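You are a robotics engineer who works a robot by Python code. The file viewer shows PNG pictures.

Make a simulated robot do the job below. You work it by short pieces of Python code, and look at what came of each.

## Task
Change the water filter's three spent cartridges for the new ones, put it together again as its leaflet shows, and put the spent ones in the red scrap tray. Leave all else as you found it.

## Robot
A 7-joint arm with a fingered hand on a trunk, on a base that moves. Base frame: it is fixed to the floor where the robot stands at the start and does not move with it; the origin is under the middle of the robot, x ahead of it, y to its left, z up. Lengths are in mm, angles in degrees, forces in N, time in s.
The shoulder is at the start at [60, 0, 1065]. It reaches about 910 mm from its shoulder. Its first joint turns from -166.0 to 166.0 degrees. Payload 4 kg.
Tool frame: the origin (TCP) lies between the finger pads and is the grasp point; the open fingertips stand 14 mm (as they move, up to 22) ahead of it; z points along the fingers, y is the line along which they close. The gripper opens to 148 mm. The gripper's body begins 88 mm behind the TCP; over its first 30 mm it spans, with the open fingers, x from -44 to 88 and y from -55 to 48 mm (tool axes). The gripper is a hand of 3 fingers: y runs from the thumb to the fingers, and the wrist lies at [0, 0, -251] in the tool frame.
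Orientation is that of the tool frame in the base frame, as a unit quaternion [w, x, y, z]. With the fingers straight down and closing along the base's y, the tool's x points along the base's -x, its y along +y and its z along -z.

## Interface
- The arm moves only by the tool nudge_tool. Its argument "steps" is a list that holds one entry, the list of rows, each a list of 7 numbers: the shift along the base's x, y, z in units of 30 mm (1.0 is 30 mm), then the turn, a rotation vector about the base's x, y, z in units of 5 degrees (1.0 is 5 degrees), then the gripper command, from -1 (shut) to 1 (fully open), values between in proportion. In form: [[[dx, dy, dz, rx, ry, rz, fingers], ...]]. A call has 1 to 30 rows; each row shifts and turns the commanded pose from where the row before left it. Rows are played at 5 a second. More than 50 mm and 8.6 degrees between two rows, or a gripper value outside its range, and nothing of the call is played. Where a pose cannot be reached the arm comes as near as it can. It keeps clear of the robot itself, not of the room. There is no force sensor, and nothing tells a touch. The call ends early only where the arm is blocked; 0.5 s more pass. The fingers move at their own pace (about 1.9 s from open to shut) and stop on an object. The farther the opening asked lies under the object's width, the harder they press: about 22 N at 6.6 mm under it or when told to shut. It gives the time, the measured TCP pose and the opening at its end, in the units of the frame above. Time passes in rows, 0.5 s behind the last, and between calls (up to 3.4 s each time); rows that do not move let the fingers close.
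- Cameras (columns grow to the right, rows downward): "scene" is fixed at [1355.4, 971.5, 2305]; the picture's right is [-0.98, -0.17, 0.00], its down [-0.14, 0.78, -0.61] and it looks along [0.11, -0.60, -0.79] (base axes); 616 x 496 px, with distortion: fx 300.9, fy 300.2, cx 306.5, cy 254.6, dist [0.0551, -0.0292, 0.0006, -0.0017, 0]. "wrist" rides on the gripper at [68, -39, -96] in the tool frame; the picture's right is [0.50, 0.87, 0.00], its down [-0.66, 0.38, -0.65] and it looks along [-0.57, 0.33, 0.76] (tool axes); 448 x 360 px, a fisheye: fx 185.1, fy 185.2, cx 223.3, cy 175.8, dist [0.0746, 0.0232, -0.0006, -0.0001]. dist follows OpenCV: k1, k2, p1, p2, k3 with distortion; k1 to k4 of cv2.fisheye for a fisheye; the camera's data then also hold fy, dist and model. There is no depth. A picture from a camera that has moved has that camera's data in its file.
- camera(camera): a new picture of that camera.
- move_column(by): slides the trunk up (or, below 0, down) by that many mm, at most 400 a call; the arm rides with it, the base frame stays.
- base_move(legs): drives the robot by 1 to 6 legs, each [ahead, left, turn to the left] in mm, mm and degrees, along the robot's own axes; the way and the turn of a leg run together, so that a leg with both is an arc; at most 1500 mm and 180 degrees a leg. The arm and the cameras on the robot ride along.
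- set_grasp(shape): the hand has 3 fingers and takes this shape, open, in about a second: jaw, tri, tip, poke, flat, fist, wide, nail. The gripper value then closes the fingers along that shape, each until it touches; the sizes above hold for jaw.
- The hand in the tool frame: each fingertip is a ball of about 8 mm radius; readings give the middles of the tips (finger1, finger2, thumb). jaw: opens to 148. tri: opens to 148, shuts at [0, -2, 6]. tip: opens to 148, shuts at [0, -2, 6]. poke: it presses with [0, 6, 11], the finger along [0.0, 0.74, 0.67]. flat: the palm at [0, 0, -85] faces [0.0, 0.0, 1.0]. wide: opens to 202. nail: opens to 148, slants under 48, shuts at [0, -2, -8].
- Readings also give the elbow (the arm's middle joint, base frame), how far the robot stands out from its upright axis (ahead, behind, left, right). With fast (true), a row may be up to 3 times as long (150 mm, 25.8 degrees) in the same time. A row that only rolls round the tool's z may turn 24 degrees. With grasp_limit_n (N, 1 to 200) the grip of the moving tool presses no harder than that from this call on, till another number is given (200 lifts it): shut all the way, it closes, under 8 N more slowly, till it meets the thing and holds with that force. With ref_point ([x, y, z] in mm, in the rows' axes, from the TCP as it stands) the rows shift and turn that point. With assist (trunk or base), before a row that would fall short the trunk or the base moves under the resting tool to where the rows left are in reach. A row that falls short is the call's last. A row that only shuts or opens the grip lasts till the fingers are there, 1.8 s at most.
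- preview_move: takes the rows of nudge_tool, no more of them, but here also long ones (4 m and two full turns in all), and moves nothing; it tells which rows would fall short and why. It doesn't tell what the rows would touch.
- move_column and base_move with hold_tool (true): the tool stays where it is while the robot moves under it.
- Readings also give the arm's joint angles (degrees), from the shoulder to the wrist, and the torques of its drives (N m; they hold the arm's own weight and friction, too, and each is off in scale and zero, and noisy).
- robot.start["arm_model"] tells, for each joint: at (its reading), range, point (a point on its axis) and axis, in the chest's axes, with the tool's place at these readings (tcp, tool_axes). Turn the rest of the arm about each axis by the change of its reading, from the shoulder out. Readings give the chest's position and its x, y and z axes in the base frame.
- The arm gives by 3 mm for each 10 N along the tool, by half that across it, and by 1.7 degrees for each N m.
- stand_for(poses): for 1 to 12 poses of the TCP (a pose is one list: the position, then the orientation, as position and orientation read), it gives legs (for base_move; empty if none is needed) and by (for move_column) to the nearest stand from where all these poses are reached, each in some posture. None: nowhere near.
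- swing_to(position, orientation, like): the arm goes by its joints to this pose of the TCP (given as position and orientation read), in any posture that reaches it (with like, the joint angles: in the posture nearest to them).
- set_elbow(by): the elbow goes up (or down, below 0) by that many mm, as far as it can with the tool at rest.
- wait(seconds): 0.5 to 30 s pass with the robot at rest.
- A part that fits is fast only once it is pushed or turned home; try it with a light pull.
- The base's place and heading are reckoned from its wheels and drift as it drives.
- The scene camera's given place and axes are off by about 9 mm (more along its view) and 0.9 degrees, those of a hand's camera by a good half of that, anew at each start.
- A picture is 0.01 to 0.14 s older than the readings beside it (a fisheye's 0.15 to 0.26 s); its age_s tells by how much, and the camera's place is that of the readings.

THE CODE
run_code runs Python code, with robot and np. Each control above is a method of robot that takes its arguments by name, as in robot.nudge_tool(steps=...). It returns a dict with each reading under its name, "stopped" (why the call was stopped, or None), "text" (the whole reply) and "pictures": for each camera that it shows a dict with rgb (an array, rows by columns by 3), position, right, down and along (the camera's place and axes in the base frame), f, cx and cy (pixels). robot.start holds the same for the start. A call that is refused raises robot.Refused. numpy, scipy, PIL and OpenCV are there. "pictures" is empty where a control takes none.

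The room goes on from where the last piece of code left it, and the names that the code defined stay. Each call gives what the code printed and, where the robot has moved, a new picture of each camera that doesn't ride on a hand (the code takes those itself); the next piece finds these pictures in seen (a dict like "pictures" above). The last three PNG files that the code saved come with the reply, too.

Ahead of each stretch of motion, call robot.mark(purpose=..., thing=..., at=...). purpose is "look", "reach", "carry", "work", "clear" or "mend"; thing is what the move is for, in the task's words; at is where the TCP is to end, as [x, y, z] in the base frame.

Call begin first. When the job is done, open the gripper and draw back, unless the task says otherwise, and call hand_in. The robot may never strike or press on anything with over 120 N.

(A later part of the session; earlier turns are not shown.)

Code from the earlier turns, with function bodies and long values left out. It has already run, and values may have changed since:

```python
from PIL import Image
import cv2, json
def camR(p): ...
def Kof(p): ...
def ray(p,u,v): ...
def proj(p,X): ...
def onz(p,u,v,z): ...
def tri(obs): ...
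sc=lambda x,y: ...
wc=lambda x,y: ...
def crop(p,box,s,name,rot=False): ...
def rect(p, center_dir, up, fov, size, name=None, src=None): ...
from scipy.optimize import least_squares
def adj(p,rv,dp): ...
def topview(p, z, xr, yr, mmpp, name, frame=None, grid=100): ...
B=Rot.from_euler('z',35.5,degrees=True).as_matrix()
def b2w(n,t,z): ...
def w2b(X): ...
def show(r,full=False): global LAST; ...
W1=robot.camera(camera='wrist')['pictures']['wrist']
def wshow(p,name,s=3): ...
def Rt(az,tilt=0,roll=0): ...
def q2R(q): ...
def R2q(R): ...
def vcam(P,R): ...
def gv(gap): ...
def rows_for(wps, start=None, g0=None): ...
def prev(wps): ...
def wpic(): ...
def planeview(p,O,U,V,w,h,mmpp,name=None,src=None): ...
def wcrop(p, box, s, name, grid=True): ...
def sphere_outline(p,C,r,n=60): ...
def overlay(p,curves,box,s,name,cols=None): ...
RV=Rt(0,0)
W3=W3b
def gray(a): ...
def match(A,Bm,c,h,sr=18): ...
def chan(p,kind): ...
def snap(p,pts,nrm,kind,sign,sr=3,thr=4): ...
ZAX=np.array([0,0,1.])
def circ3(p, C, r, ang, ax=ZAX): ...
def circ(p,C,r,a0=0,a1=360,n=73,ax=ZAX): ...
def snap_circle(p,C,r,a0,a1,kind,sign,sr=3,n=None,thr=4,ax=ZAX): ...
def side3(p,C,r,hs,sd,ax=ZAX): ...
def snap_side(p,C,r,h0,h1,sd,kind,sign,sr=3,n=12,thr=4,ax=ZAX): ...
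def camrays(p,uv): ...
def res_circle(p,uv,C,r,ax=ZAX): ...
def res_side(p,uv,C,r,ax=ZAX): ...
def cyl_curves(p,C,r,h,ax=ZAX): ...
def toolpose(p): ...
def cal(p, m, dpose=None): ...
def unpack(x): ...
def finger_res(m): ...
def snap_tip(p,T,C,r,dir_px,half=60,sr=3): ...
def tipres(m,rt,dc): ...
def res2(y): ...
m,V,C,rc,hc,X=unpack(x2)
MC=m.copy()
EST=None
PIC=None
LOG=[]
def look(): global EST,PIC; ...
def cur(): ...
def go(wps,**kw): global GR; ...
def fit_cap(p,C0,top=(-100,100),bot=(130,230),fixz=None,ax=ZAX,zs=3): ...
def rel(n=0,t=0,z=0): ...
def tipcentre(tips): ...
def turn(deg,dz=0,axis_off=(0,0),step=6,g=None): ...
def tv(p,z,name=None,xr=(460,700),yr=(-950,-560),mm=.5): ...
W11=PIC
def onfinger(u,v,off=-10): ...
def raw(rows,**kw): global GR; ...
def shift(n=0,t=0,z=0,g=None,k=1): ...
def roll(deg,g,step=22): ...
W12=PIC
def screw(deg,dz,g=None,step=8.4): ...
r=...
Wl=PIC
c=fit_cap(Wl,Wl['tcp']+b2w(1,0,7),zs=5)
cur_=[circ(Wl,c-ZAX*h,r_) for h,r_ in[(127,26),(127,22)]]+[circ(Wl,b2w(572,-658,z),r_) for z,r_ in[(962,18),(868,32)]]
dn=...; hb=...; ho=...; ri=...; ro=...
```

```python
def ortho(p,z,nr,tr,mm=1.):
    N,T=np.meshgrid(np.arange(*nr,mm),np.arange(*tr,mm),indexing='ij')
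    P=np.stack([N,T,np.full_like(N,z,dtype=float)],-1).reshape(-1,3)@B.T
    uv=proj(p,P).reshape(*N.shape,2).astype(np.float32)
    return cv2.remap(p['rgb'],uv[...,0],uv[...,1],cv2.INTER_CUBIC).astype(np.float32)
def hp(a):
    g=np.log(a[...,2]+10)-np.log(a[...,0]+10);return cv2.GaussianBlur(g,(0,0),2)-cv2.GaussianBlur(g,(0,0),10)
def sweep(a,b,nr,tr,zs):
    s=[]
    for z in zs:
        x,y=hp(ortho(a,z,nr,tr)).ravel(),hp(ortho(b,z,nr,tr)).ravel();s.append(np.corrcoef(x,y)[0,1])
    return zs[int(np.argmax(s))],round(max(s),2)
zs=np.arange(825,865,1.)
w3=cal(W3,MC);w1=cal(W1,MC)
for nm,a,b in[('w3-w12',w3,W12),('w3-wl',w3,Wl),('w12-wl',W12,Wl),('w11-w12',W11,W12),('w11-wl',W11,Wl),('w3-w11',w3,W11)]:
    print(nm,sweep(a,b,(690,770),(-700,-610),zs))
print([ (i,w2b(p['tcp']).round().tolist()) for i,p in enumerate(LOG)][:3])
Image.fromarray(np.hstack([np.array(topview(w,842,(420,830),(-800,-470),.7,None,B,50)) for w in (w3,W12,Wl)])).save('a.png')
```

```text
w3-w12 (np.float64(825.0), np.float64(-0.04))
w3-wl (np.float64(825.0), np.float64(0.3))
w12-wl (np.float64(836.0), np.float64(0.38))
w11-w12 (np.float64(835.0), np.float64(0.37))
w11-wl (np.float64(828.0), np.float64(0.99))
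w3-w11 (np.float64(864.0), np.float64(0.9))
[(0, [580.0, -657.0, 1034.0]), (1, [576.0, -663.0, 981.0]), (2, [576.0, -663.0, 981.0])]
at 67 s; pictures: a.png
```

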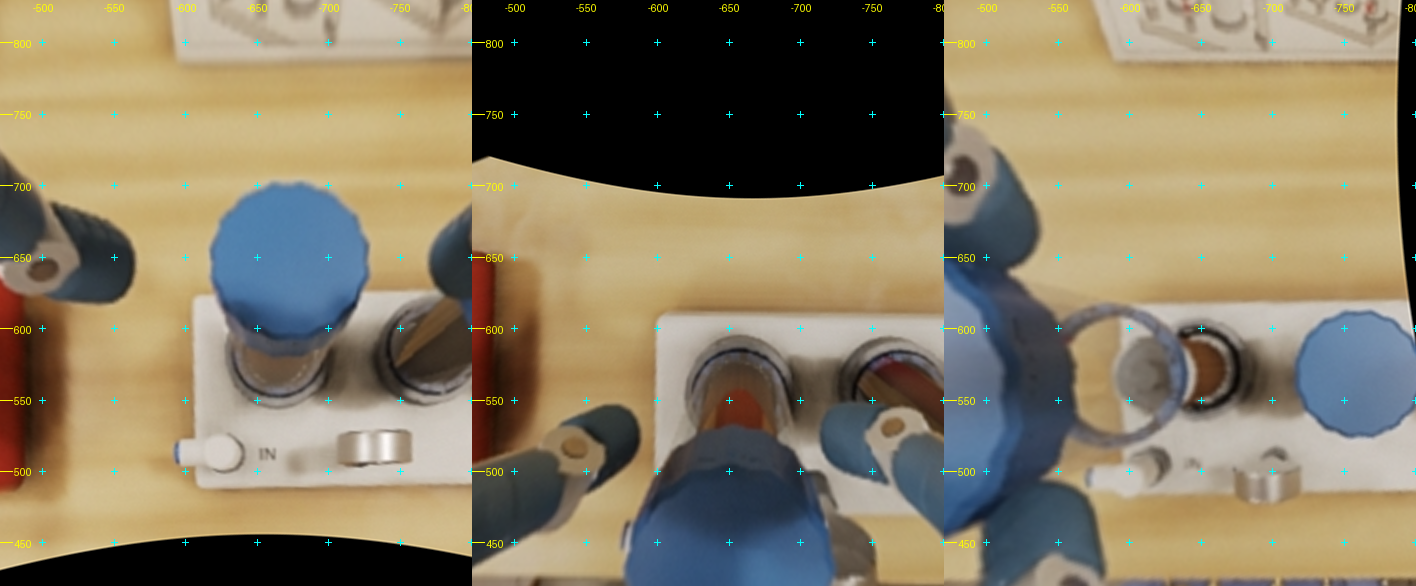

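```python
Image.fromarray(np.hstack([np.array(topview(w,842,(380,520),(-800,-520),.5,None,B,20)) for w in (w1,W12,Wl)])).save('a.png')
for w in (w1,W12,Wl): print(w2b(w['position']).round())
```

```text
[ 318. -832. 1231.]
[ 652. -664. 1076.]
[ 581. -735. 1216.]
at 67 s; pictures: a.png
```

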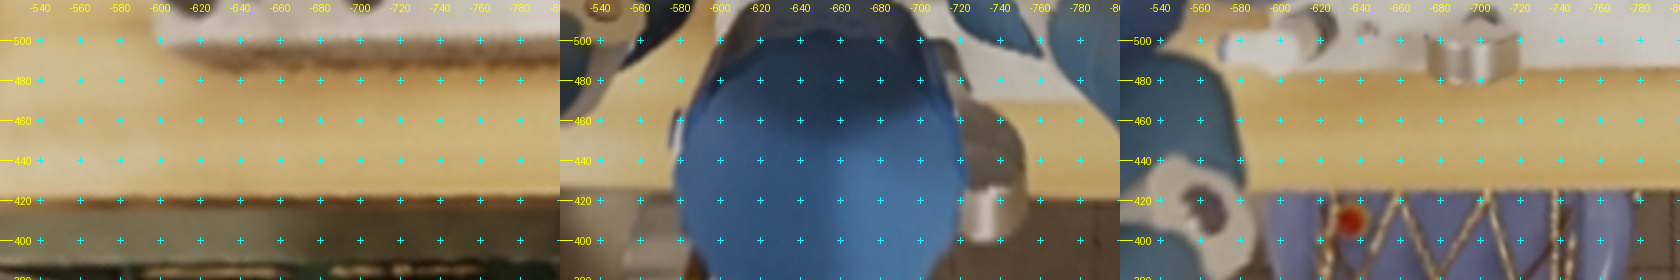

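```python
r=go([(b2w(650,-648,1112),Rt(60),None,25,8.4),(b2w(695,-642,1060),Rt(20),None,25,8.4),(b2w(700,-640,990),RV,None,25,8.4),(b2w(700,-640,962),RV,None,10)])
look();wshow(PIC,'a.png')
```

```text
t 71.1 pos(b) [ 698.9 -640.   962.3] gap 52.7 J [1.1, 49.0, -2.7, 71.5, 2.2, 59.1, -64.5] stop None
  tq [-0.18, -18.45, -0.42, -5.63, -0.03, -0.05, -0.07] tips [[28.5, 14.6, 5.1], [-28.0, 15.8, 5.1], [-0.2, -34.1, 4.9]]
  est [ 700.2 -639.8  963. ] diff [2.7 0.4 1.5] ori vs RV [-0.23 -0.4  -0.07] dR [ 0.04 -0.02  0.09]
  est [ 700.2 -639.8  963. ] diff [2.7 0.4 1.5] ori vs RV [-0.23 -0.4  -0.07] dR [ 0.04 -0.02  0.09]
at 71 s; pictures: scene, a.png
```

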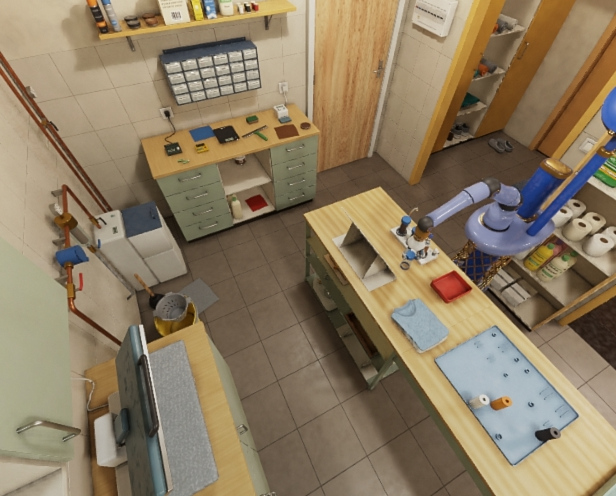

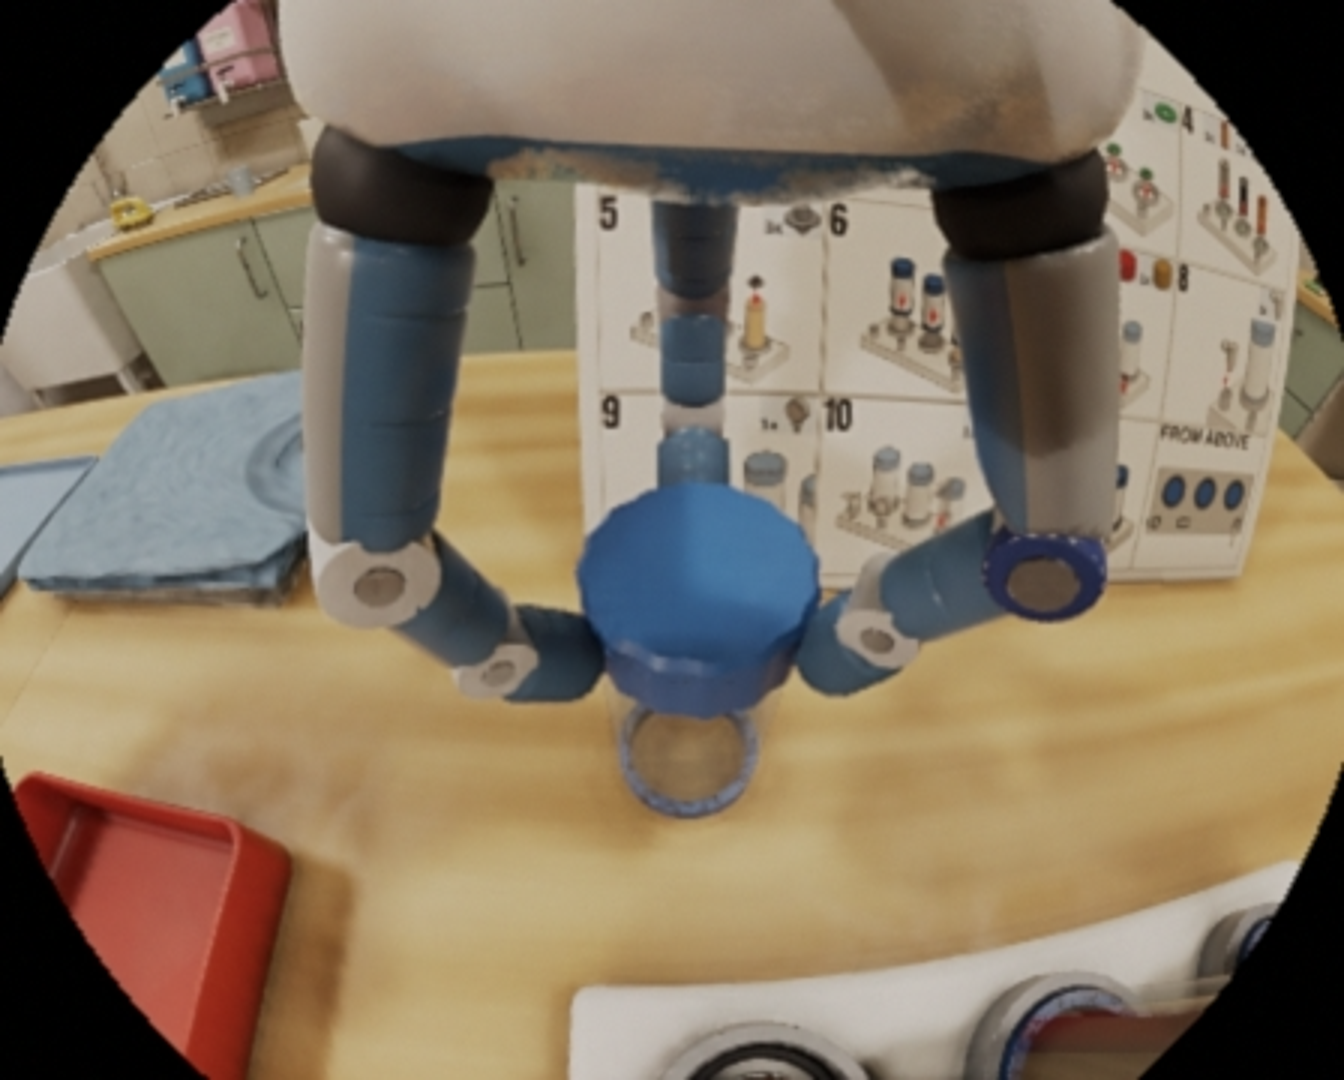

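```python
look();c=fit_cap(PIC,PIC['tcp']+b2w(1,0,2),zs=10)
overlay(PIC,cyl_curves(PIC,c,rc,hc)+[circ(PIC,c-ZAX*106,26.3),circ(PIC,c-ZAX*117,26.3)],(140,70,300,230),7,'a.png');
```

```text
est [ 700.2 -639.8  963. ] diff [2.7 0.4 1.5] ori vs RV [-0.23 -0.4  -0.07] dR [ 0.04 -0.02  0.09]
cap [ 700.9 -641.4  963.7] rel tcp [ 0.7 -1.6  0.7] rms 0.42 50
at 71 s; pictures: a.png
```

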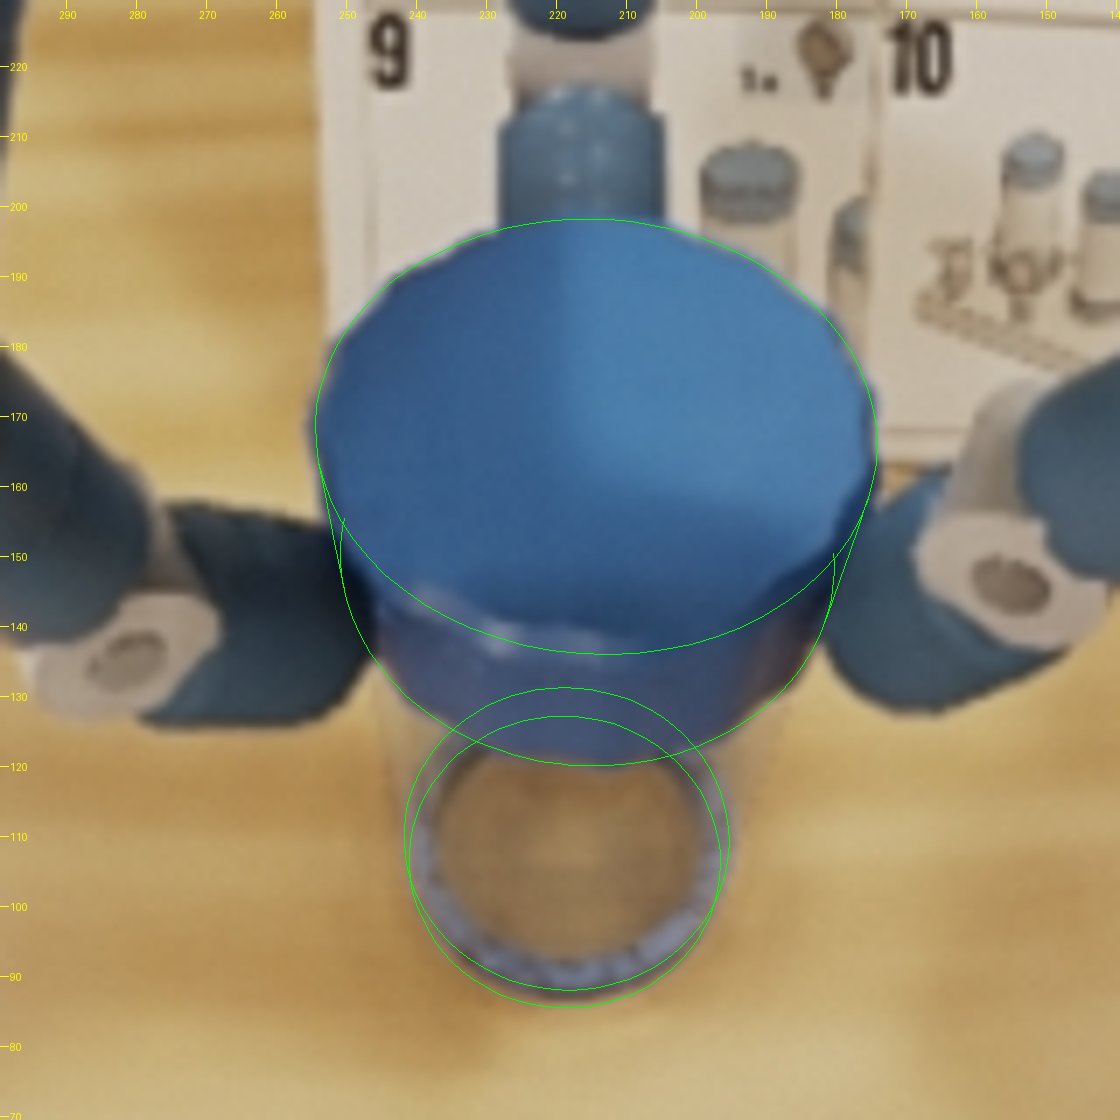

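```python
r=raw(shift(0,0,-6,None,3));look();c=fit_cap(PIC,c,zs=10)
```

```text
t 72.0 pos(b) [ 700.2 -639.7  956.6] gap 52.7 J [1.2, 49.5, -2.7, 72.1, 2.2, 58.0, -64.6] stop None
  tq [-0.04, -18.12, -0.54, -5.97, -0.04, -0.04, -0.07] tips [[28.5, 14.6, 5.1], [-28.0, 15.8, 5.1], [-0.2, -34.1, 4.9]]
  est [ 700.6 -640.   956.3] diff [ 1.  -0.5 -0.7] ori vs RV [-0.2  -0.38 -0.05] dR [0.1  0.01 0.12]
  est [ 700.6 -640.   956.3] diff [ 1.  -0.5 -0.7] ori vs RV [-0.2  -0.38 -0.05] dR [0.1  0.01 0.12]
cap [ 701.4 -641.5  957. ] rel tcp [ 0.8 -1.6  0.7] rms 0.42 50
at 72 s; pictures: scene
```

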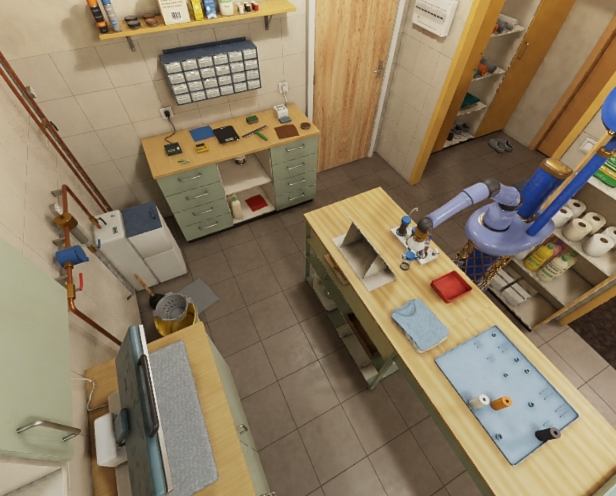

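```python
for k in range(3):
    r=raw(shift(0,0,-3,None,2));look();c=fit_cap(PIC,c,zs=10)
    if r['joint torques'][1]>-16.3 or w2b(c-EST[0])[2]>1.4: break
wcrop(PIC,(140,70,300,230),6,'a.png');
```

```text
t 72.7 pos(b) [ 698.7 -640.4  953.6] gap 53.0 J [1.2, 49.5, -2.7, 72.3, 2.1, 57.7, -64.6] stop None
  tq [-0.17, -15.42, -0.38, -3.69, -0.04, 0.27, -0.01] tips [[28.2, 15.5, 5.0], [-29.2, 14.9, 5.0], [-0.2, -34.1, 4.9]]
  est [ 699.1 -640.5  954.4] diff [ 0.7 -0.3  1.7] ori vs RV [-0.24 -0.56  0.01] dR [-0.05 -0.03  0.01]
  est [ 699.1 -640.5  954.4] diff [ 0.7 -0.3  1.7] ori vs RV [-0.24 -0.56  0.01] dR [-0.05 -0.03  0.01]
cap [ 699.9 -642.2  955.4] rel tcp [ 0.8 -1.6  0.9] rms 0.43 50
at 73 s; pictures: scene, a.png
```

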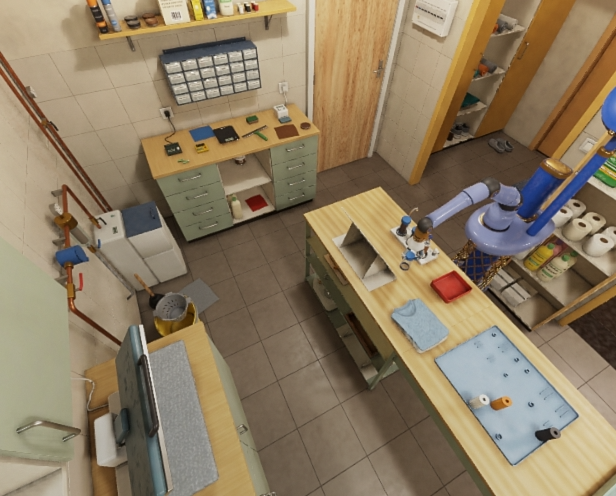

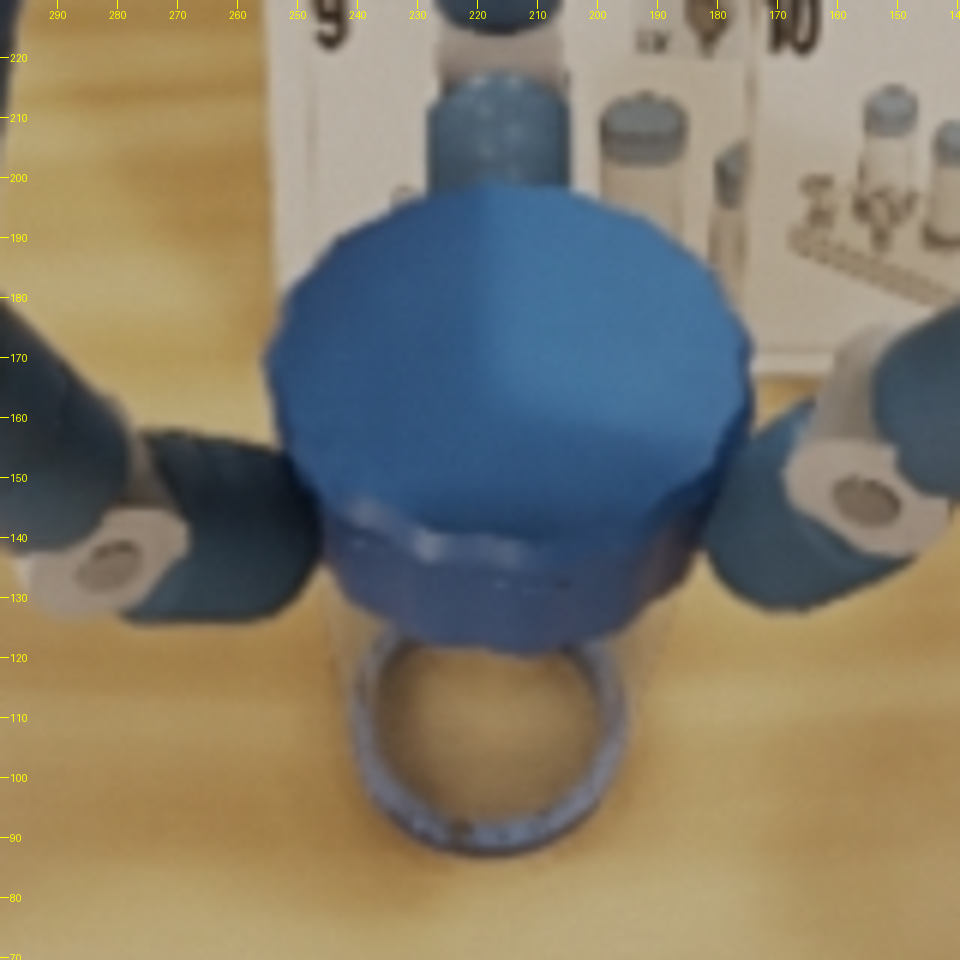

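```python
SET1=c.copy()
def fit_top(p,C0,r,a0=0,a1=354,kind='blue',sign=-1,sr=4,free_r=False,zs=.01,ax=ZAX,arcs=None,quiet=False):
    C=np.array(C0,float)
    for it in range(4):
        a=np.concatenate([snap_circle(p,C,r,x0,x1,kind,sign,sr=sr if it==0 else 2,ax=ax) for x0,x1 in (arcs or [(a0,a1)])])
        r0=r
        o=least_squares(lambda y:np.r_[res_circle(p,a,y[:3],y[3],ax),(y[2]-C0[2])/zs,(y[3]-r0)/(10 if free_r else .01)],np.r_[C,r],loss='soft_l1',f_scale=.5);C=o.x[:3];r=o.x[3]
    if not quiet: print('circle',w2b(C).round(1),'r',round(r,2),'rel',w2b(C-p['tcp']).round(1),'rms',np.std(o.fun).round(2),len(a))
    return C,r
c2,_=fit_top(Wl,b2w(573,-752,988),rc,free_r=True)
n2,t2,_=w2b(c2)
robot.mark(purpose='clear',thing='left housing',at=list(rel(0,0,50)))
r=raw(shift(0,0,0,gv(72))+shift(0,0,45,gv(72),3))
robot.mark(purpose='reach',thing='middle housing',at=list(b2w(n2,t2,979)))
r=go([(b2w(670,-665,1025),Rt(-60),None,25,20),(b2w(610,-720,1030),Rt(-160),None,25,20),(b2w(n2,t2,1022),Rt(-260),None,25,20)],fast=True)
```

```text
circle [ 573.4 -750.4  988. ] r 27.16 rel [   0.8  -93.  -131.8] rms 0.28 54
t 74.8 pos(b) [ 698.8 -640.7  999.1] gap 72.0 J [1.5, 46.3, -2.5, 70.1, 1.9, 63.5, -64.6] stop None
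  tq [0.09, -17.56, -0.23, -5.09, -0.01, -0.24, -0.04] tips [[37.2, 22.5, 6.4], [-38.4, 22.3, 5.2], [-0.7, -44.4, 6.6]]
  est [ 699.2 -640.4  998.9] diff [ 0.9  0.5 -0.3] ori vs RV [-0.09 -0.08  0.04] dR [ 0.14 -0.09 -0.15]
t 78.2 pos(b) [ 572.5 -749.6 1020.9] gap 72.0 J [-26.2, 44.6, -63.8, 98.4, 43.6, 65.9, 149.2] stop None
  tq [-0.26, -12.64, -5.37, -4.65, -0.08, -0.07, -0.04] tips [[37.2, 22.5, 6.4], [-38.4, 22.3, 5.2], [-0.7, -44.4, 6.6]]
  est [ 573.5 -750.4 1021.5] diff [ 1.9 -1.5  1.1] ori vs RV [1.800e-01 6.000e-02 9.972e+01] dR [-0.02  0.02  0.03]
at 78 s; pictures: scene
```

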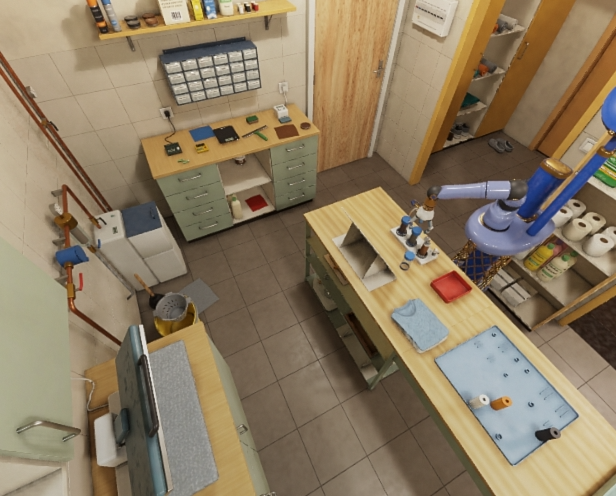

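```python
look();Wa=PIC;c=fit_cap(Wa,c2,zs=1)
overlay(Wa,cyl_curves(Wa,c,rc,hc),(100,20,350,240),5,'a.png');
```

```text
est [ 573.5 -750.4 1021.5] diff [ 1.9 -1.5  1.1] ori vs RV [1.800e-01 6.000e-02 9.972e+01] dR [-0.02  0.02  0.03]
cap [ 573.6 -753.   988. ] rel tcp [  0.1  -2.7 -33.5] rms 0.42 47
at 78 s; pictures: a.png
```

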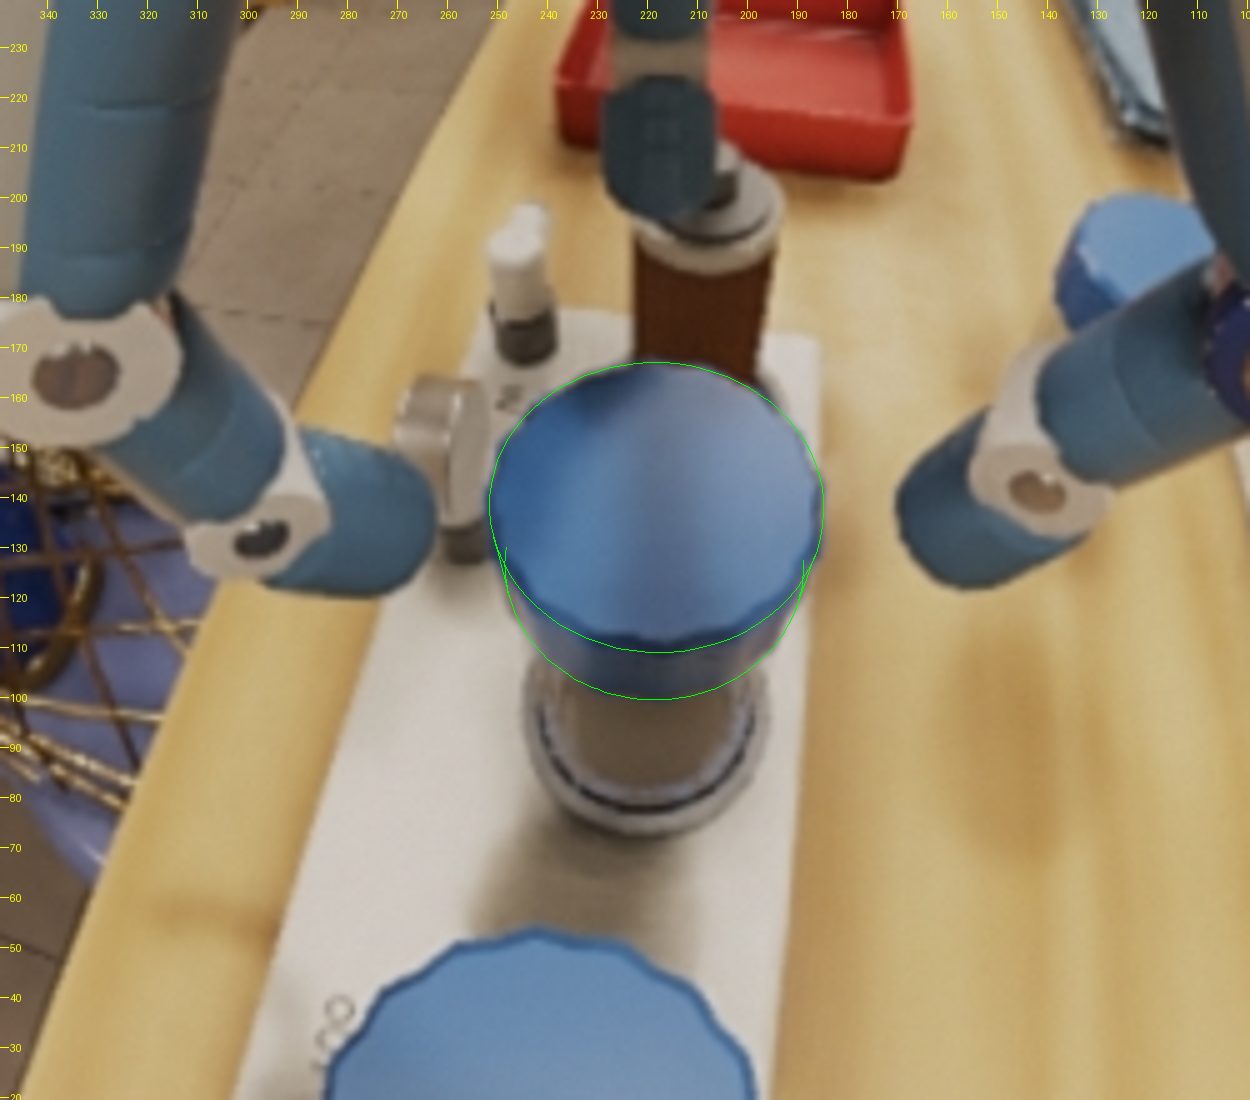

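```python
def centre_shift(c,zrel=7.5,k=1.0):
    d=w2b(c-EST[0]);return d[0]*k,d[1]*k,(d[2]-zrel)
dn,dt,dz=centre_shift(c)
r=raw(shift(dn,dt,-12,None,1)+shift(0,0,dz+12,None,3)+shift(0,0,0))
c=fit_cap(PIC,c,zs=3)
dn,dt,dz=centre_shift(c,k=.8)
r=raw(shift(dn,dt,dz*.7)+shift(0,0,0,-1))
c=fit_cap(PIC,c,zs=3);Wb=PIC
robot.mark(purpose='work',thing='middle housing',at=list(EST[0]))
r=raw(shift(0,0,-4)+screw(20,0,step=5)+screw(25,4.3,step=8.4)+shift())
c=fit_cap(PIC,c,zs=3)
Image.fromarray(np.hstack([np.array(tv(w,861)) for w in (Wb,PIC)])).save('b.png')
```

```text
t 79.3 pos(b) [ 573.7 -753.1  980.1] gap 72.0 J [-23.9, 47.9, -60.0, 100.2, 47.0, 61.2, 146.6] stop None
  tq [-0.39, -13.78, -5.25, -3.84, 0.05, -0.09, -0.06] tips [[37.2, 22.5, 6.4], [-38.4, 22.3, 5.2], [-0.7, -44.4, 6.6]]
  est [ 573.6 -753.1  980.2] diff [-0.3  0.1  0.1] ori vs RV [ 0.15  0.18 99.91] dR [ 0.07 -0.03 -0.06]
cap [ 573.3 -751.8  986.3] rel tcp [-0.3  1.3  6.1] rms 0.48 50
t 80.8 pos(b) [ 571.7 -750.2  978.1] gap 56.1 J [-24.1, 47.9, -59.9, 100.5, 47.2, 60.9, 146.6] stop None
  tq [-0.16, -13.72, -5.53, -3.96, -0.07, -0.22, -0.03] tips [[31.7, 18.2, 4.3], [-27.3, 15.8, 6.1], [0.8, -37.5, 6.0]]
  est [ 573.  -750.3  978.5] diff [ 2.7 -0.   0.8] ori vs RV [9.0000e-02 8.0000e-02 1.0001e+02] dR [ 0.06 -0.01 -0.03]
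cap [ 572.7 -750.6  988.4] rel tcp [-0.3 -0.4  9.9] rms 0.49 50
t 82.8 pos(b) [ 571.5 -749.8  977.9] gap 52.7 J [-19.0, 42.4, -50.5, 100.7, 38.5, 56.2, 107.9] stop None
  tq [-0.08, -15.52, -5.12, -6.84, 0.33, -0.98, -0.07] tips [[31.5, 17.8, 5.5], [-24.8, 16.5, 5.8], [-0.5, -32.3, 4.3]]
  est [ 571.6 -749.2  977.9] diff [ 0.2  1.2 -0. ] ori vs RV [  0.42   0.22 144.81] dR [-0.03 -0.12 -0.06]
cap [ 571.6 -751.2  988.4] rel tcp [-0.  -2.  10.5] rms 0.42 50
at 83 s; pictures: scene, b.png
```

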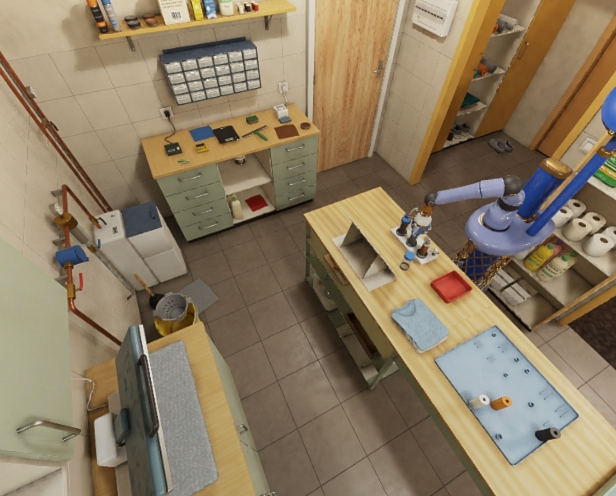

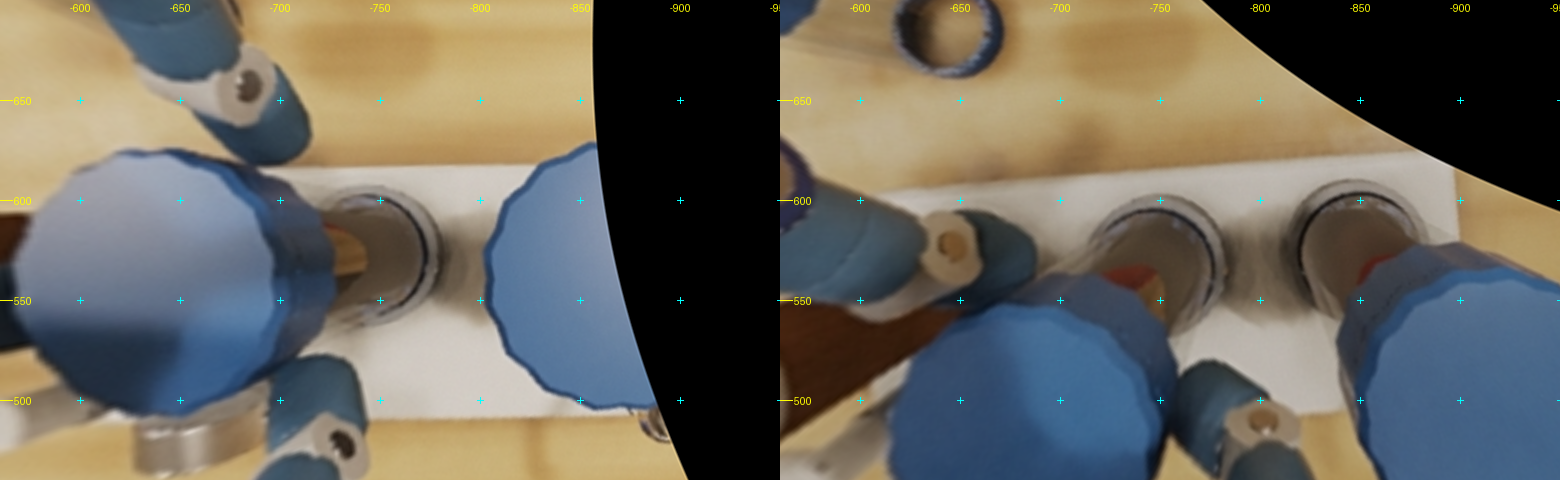

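```python
def settle():
    r=robot.wait(seconds=0.5);show(r);print('  tq',r['joint torques']);return look()
def az_now(): 
    v=B.T@EST[1]@np.array([-.866,.5,0]);return np.degrees(np.arctan2(v[1],v[0]))
def regrip(deg,dz=0,zrel=7.5,gap=68):
    global c
    raw(shift(0,0,0,gv(gap))+screw(deg,dz,gv(gap),22),fast=True);settle()
    c=fit_cap(PIC,EST[0]+ZAX*zrel,zs=5);dn,dt,dz=centre_shift(c,zrel,.7)
    raw(shift(dn,dt,dz*.7,-1)+shift(0,0,0,-1,3));settle()
    c=fit_cap(PIC,c,zs=5)
r=raw(screw(320,2.0,step=16),fast=True);settle();c=fit_cap(PIC,c,zs=5)
a=np.array(tv(PIC,861))
regrip(-367,2.5)
Image.fromarray(np.hstack([a,np.array(tv(PIC,861))])).save('b.png')
```

```text
t 87.1 pos(b) [ 573.8 -749.7  980.4] gap 52.1 J [36.7, 34.2, 25.8, 100.3, -18.6, 50.0, -168.1] stop None
  tq [1.31, -15.3, 1.17, -6.05, -0.52, 0.24, -0.02] tips [[31.5, 17.8, 5.5], [-25.4, 17.4, 4.8], [-0.5, -32.3, 4.3]]
  est [ 574.2 -749.7  979.7] diff [ 0.8 -0.1 -1.4] ori vs RV [  0.25   0.15 105.04] dR [ 0.01 -0.    0.03]
t 87.6 pos(b) [ 573.9 -749.9  980.4] gap 52.0 J [36.7, 34.3, 25.8, 100.2, -18.6, 50.0, -168.2] stop None
  tq [1.42, -15.45, 0.84, -6.28, -0.54, 0.3, -0.06]
  est [ 574.4 -749.9  979.7] diff [ 0.9 -0.1 -1.4] ori vs RV [  0.27   0.13 105.11] dR [ 0.04 -0.   -0.01]
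cap [ 573.  -751.9  990.3] rel tcp [-1.3 -2.  10.6] rms 0.45 50
t 92.5 pos(b) [ 573.7 -751.6  983.3] gap 68.4 J [-22.6, 45.4, -57.1, 100.5, 44.1, 59.7, 151.0] stop None
  tq [0.01, -13.11, -4.55, -4.26, -0.08, -0.05, -0.06] tips [[37.2, 21.3, 5.5], [-35.7, 20.4, 6.5], [0.2, -40.8, 5.5]]
  est [ 573.7 -751.2  983.5] diff [-0.   0.8  0.4] ori vs RV [ 0.2  -0.18 97.54] dR [ 0.04 -0.06 -0.07]
t 93.0 pos(b) [ 573.8 -751.5  983.1] gap 68.4 J [-22.5, 45.4, -57.1, 100.4, 44.0, 59.7, 150.8] stop None
  tq [-0.12, -13.62, -4.78, -4.21, -0.04, -0.03, -0.07]
  est [ 574.1 -752.1  982.9] diff [ 0.7 -1.3 -0.4] ori vs RV [ 1.400e-01 -8.000e-02  9.781e+01] dR [ 0.05  0.03 -0.03]
cap [ 574.2 -752.7  990.1] rel tcp [ 0.  -0.6  7.2] rms 0.48 49
t 95.3 pos(b) [ 574.4 -752.3  982.1] gap 51.8 J [-22.4, 45.5, -57.0, 100.2, 44.0, 59.7, 150.8] stop None
  tq [-0.35, -15.39, -5.84, -5.88, 0.11, 0.04, -0.02] tips [[29.9, 17.6, 5.0], [-26.8, 15.7, 5.4], [-0.7, -32.9, 5.1]]
  est [ 573.7 -752.   982.9] diff [-1.4  0.7  1.6] ori vs RV [2.100e-01 3.000e-02 9.782e+01] dR [ 0.05  0.02 -0.01]
t 95.8 pos(b) [ 574.4 -752.3  982.1] gap 51.8 J [-22.4, 45.5, -57.0, 100.2, 44.0, 59.7, 150.8] stop None
  tq [-0.5, -15.23, -5.85, -5.77, 0.22, -0.14, -0.06]
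  est [ 573.7 -752.   982.9] diff [-1.4  0.7  1.6] ori vs RV [2.000e-01 2.000e-02 9.782e+01] dR [ 0.04  0.   -0.01]
cap [ 572.8 -752.2  990.6] rel tcp [-0.9 -0.2  7.7] rms 0.45 48
at 96 s; pictures: scene, b.png
```

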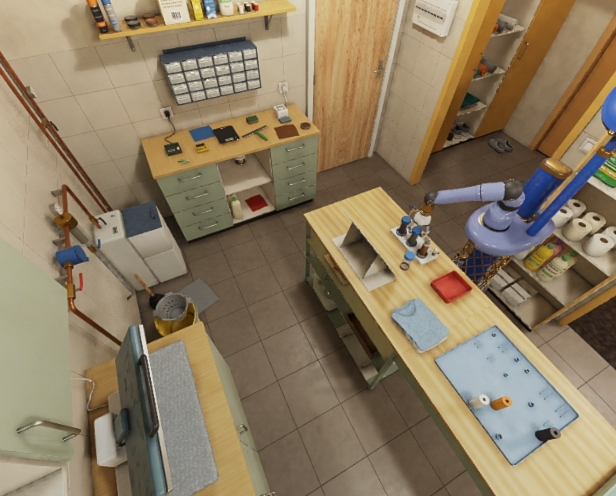

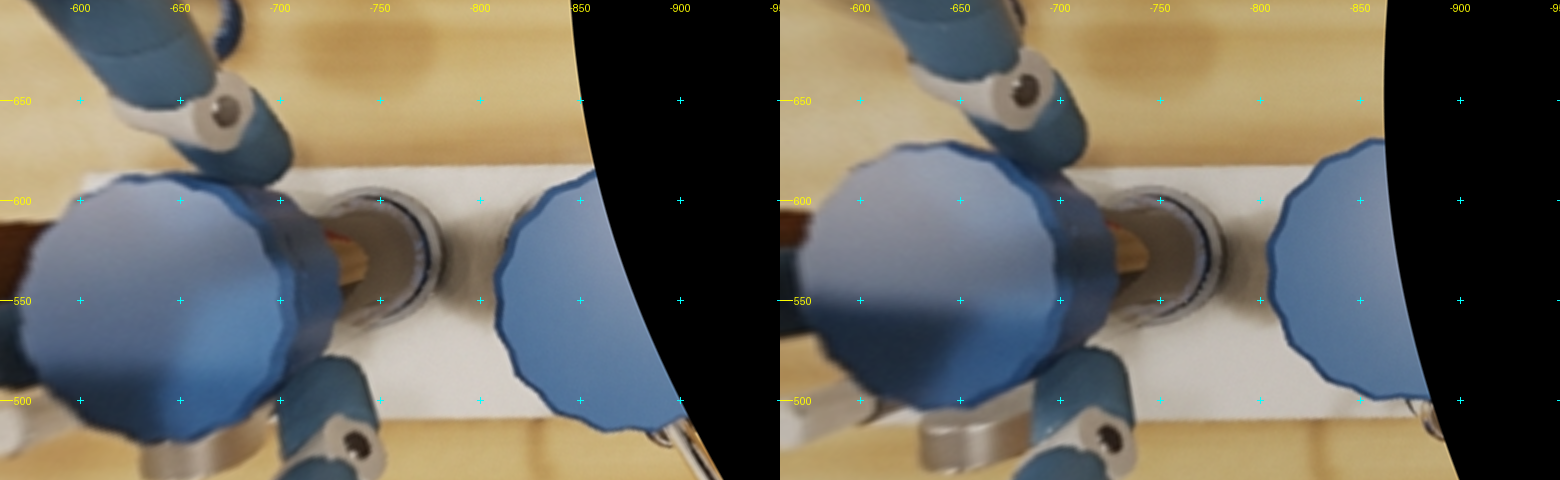

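```python
r=raw(screw(367,2.0,step=16),fast=True)
regrip(-367,0,zrel=8)
z0=EST[0][2]
r=raw(screw(277,1.9,step=16)+screw(90,3.5,step=12),fast=True);settle();c=fit_cap(PIC,c,zs=5);print('rise',EST[0][2]-z0)
```

```text
t 100.9 pos(b) [ 572.5 -751.3  985.2] gap 51.4 J [37.5, 33.7, 26.6, 100.4, -18.8, 50.5, -168.1] stop None
  tq [-0.38, -14.72, 1.66, -6.25, -0.23, -0.07, -0.04] tips [[30.0, 15.8, 6.0], [-27.3, 14.6, 5.6], [-0.4, -33.3, 4.7]]
  est [ 572.9 -751.6  985.3] diff [ 0.8 -0.6  0.2] ori vs RV [7.0000e-02 1.2000e-01 1.0498e+02] dR [ 0.06 -0.21 -0.08]
t 105.8 pos(b) [ 572.2 -751.7  987.1] gap 67.6 J [-21.9, 44.5, -56.2, 100.2, 42.8, 59.6, 151.6] stop None
  tq [-0.36, -12.63, -4.48, -4.31, -0.07, -0.08, -0.04] tips [[36.3, 20.9, 6.1], [-36.8, 21.1, 5.8], [0.0, -42.6, 6.3]]
  est [ 572.9 -751.9  988. ] diff [ 1.6 -0.5  1.8] ori vs RV [ 0.31 -0.31 97.74] dR [ 0.11 -0.14  0.  ]
t 106.3 pos(b) [ 572.4 -751.3  986.9] gap 67.6 J [-22.0, 44.5, -56.2, 100.2, 42.7, 59.5, 151.5] stop None
  tq [-0.12, -13.53, -4.69, -4.33, -0.06, -0.05, -0.08]
  est [ 573.1 -751.8  987.1] diff [ 1.3 -1.   0.5] ori vs RV [ 0.25 -0.14 97.89] dR [ 0.04  0.03 -0.  ]
cap [ 572.9 -752.3  992.2] rel tcp [-0.2 -0.6  5. ] rms 0.48 47
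t 107.5 pos(b) [ 573.3 -753.6  985.3] gap 50.7 J [-21.7, 44.7, -55.9, 100.2, 42.9, 59.3, 151.2] stop None
  tq [0.0, -13.28, -4.73, -4.45, 0.07, 0.03, -0.05] tips [[29.2, 16.3, 5.2], [-27.2, 16.4, 7.3], [0.3, -32.4, 5.3]]
  est [ 573.3 -753.   985.4] diff [-0.1  1.3  0.2] ori vs RV [ 2.100e-01 -8.000e-02  9.799e+01] dR [-0.09  0.06  0.  ]
t 108.0 pos(b) [ 573.5 -753.6  985.2] gap 50.8 J [-21.6, 44.8, -55.9, 100.1, 42.9, 59.3, 151.2] stop None
  tq [-0.13, -13.54, -5.08, -4.45, -0.07, 0.09, -0.03]
  est [ 573.4 -752.9  985.3] diff [-0.2  1.3  0.2] ori vs RV [ 2.400e-01 -7.000e-02  9.798e+01] dR [-0.07  0.1  -0.01]
cap [ 572.7 -752.3  993.2] rel tcp [-0.7  0.7  7.9] rms 0.46 47
t 114.2 pos(b) [ 572.2 -752.2  987.8] gap 50.7 J [38.6, 33.7, 28.1, 100.2, -19.7, 51.2, -167.4] stop None
  tq [-0.41, -13.77, 1.87, -5.18, -0.03, -0.02, -0.01] tips [[30.1, 17.5, 5.5], [-26.3, 16.8, 5.0], [0.3, -32.4, 5.3]]
  est [ 572.8 -751.8  987.5] diff [ 1.1  0.8 -0.6] ori vs RV [  0.17   0.19 104.94] dR [ 0.08 -0.01  0.15]
t 114.7 pos(b) [ 572.3 -752.2  987.8] gap 50.7 J [38.6, 33.7, 28.1, 100.3, -19.7, 51.2, -167.4] stop None
  tq [-0.21, -14.11, 1.96, -5.2, 0.0, 0.0, -0.02]
  est [ 572.9 -751.7  987.5] diff [ 1.1  0.9 -0.5] ori vs RV [7.0000e-02 1.6000e-01 1.0493e+02] dR [0.14 0.13 0.13]
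cap [ 572.1 -751.7  995.4] rel tcp [-0.7  0.   7.9] rms 0.44 49
rise 2.213950114921772
at 115 s; pictures: scene
```

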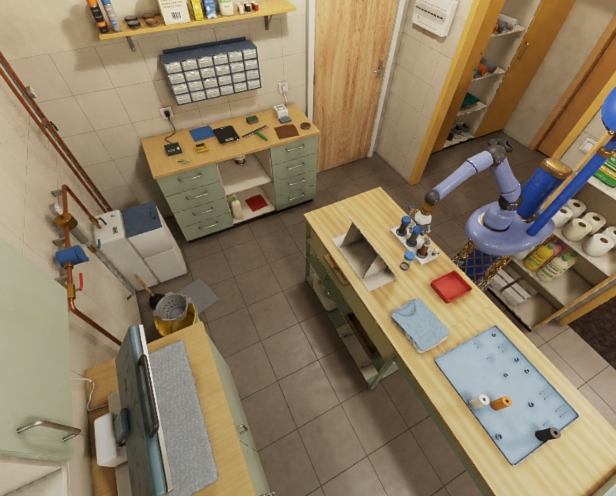

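```python
H2free=EST[0].copy()
robot.mark(purpose='carry',thing='middle housing',at=list(b2w(700,-750,948)))
r=raw(shift(0,0,6,None,2))
if r['joint torques'][3]>-7.3:
    r=raw(shift(0,0,18,None,2)+shift(0,0,105,None,7))
    settle();c=fit_cap(PIC,EST[0]+ZAX*7,zs=5);Wl2=PIC
    wcrop(PIC,(140,20,300,230),5,'a.png')
```

```text
t 115.6 pos(b) [ 572.6 -751.7  993.6] gap 50.7 J [42.5, 34.4, 33.7, 99.9, -23.2, 53.0, -164.7] stop None
  tq [-0.28, -13.84, 2.38, -5.5, 0.04, 0.09, -0.05] tips [[30.1, 17.5, 5.5], [-26.3, 16.8, 5.0], [0.3, -32.4, 5.3]]
  est [ 573.1 -751.2  994.1] diff [1.  1.1 0.9] ori vs RV [2.0000e-02 1.9000e-01 1.0486e+02] dR [ 0.05  0.09 -0.01]
t 117.8 pos(b) [ 571.2 -753.3 1119. ] gap 50.7 J [45.8, 25.1, 38.1, 90.2, -16.2, 70.4, -170.3] stop None
  tq [-0.72, -12.74, 2.37, -5.87, 0.06, 0.09, 0.0] tips [[28.8, 16.8, 5.7], [-27.0, 16.5, 4.9], [0.3, -32.4, 5.3]]
  est [ 571.1 -753.3 1118.9] diff [-0.3  0.1 -0.1] ori vs RV [-5.0000e-02  2.0000e-01  1.0493e+02] dR [-0.03  0.01  0.14]
t 118.3 pos(b) [ 571.4 -753.  1118.6] gap 50.7 J [45.7, 25.1, 38.1, 90.2, -16.2, 70.4, -170.2] stop None
  tq [-0.27, -12.14, 1.89, -6.15, -0.03, -0.01, -0.03]
  est [ 571.2 -752.9 1118.5] diff [-0.3  0.1 -0.2] ori vs RV [7.0000e-02 2.3000e-01 1.0494e+02] dR [-0.08 -0.09  0.16]
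cap [ 570.5 -752.5 1126.1] rel tcp [-0.7  0.4  7.6] rms 0.45 50
at 118 s; pictures: scene, a.png
```

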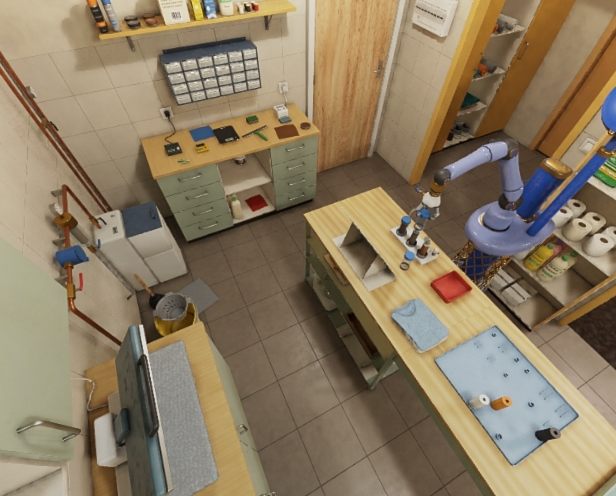

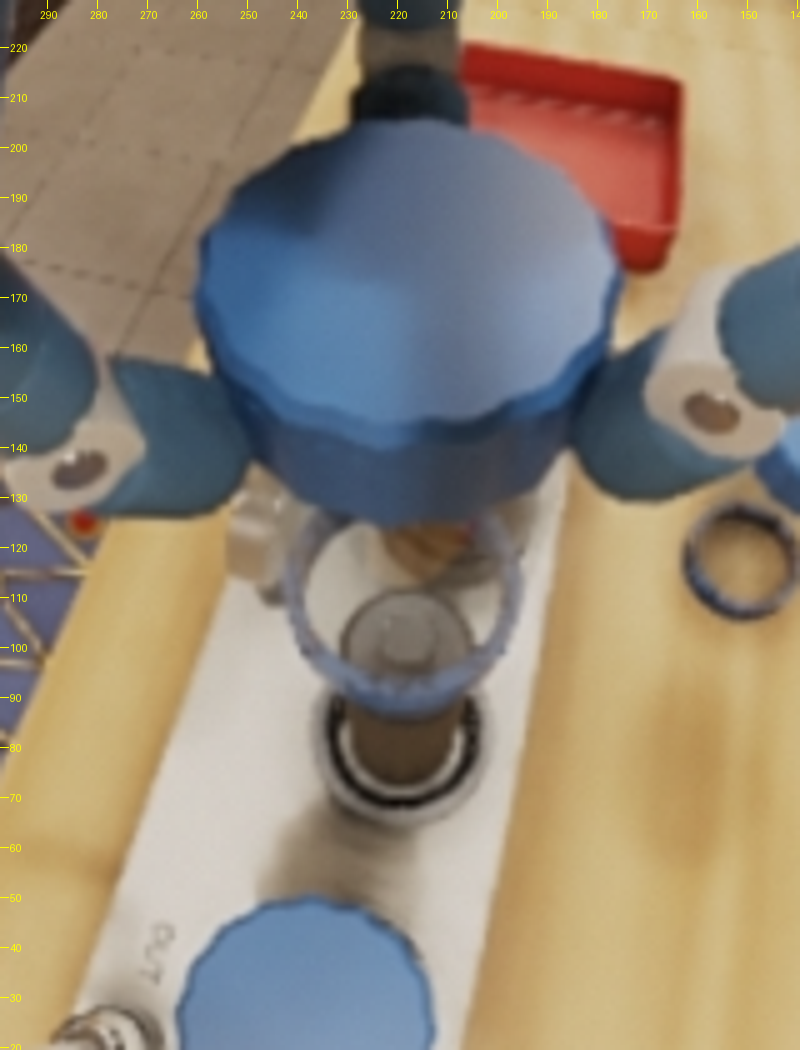

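```python
c3,_=fit_top(Wl2,b2w(574,-846,988),rc,free_r=True,arcs=[(-120,120)])
r=go([(b2w(650,-750,1112),Rt(65),None,25,8.4),(b2w(695,-750,1060),Rt(25),None,25,8.4),(b2w(700,-750,990),RV,None,25,8.4),(b2w(700,-750,960),RV,None,10)])
settle();c=fit_cap(PIC,EST[0]+ZAX*6,zs=10)
wshow(PIC,'a.png',2)
```

```text
circle [ 574.9 -846.8  988. ] r 27.15 rel [   3.7  -93.8 -130.5] rms 0.18 33
t 121.9 pos(b) [ 701.7 -748.3  959.1] gap 51.3 J [19.3, 53.6, 11.8, 64.4, -11.0, 63.0, -67.9] stop None
  tq [-0.1, -19.33, 0.89, -5.72, -0.04, -0.05, -0.04] tips [[30.1, 16.7, 5.9], [-27.0, 16.5, 4.9], [0.3, -32.4, 5.3]]
  est [ 701.8 -748.9  958.9] diff [ 0.2 -1.2 -0.3] ori vs RV [-0.29  0.1   0.04] dR [-0.07  0.15  0.08]
t 122.4 pos(b) [ 701.6 -748.2  959.6] gap 51.3 J [19.4, 53.5, 11.8, 64.5, -11.0, 63.0, -67.9] stop None
  tq [-0.15, -19.15, 0.96, -6.02, -0.03, 0.08, -0.04]
  est [ 701.7 -748.8  959.4] diff [ 0.1 -1.2 -0.4] ori vs RV [-0.32  0.03  0.05] dR [-0.01  0.2   0.1 ]
cap [ 702.3 -748.1  966.9] rel tcp [0.7 0.7 7.5] rms 0.39 48
at 122 s; pictures: scene, a.png
```

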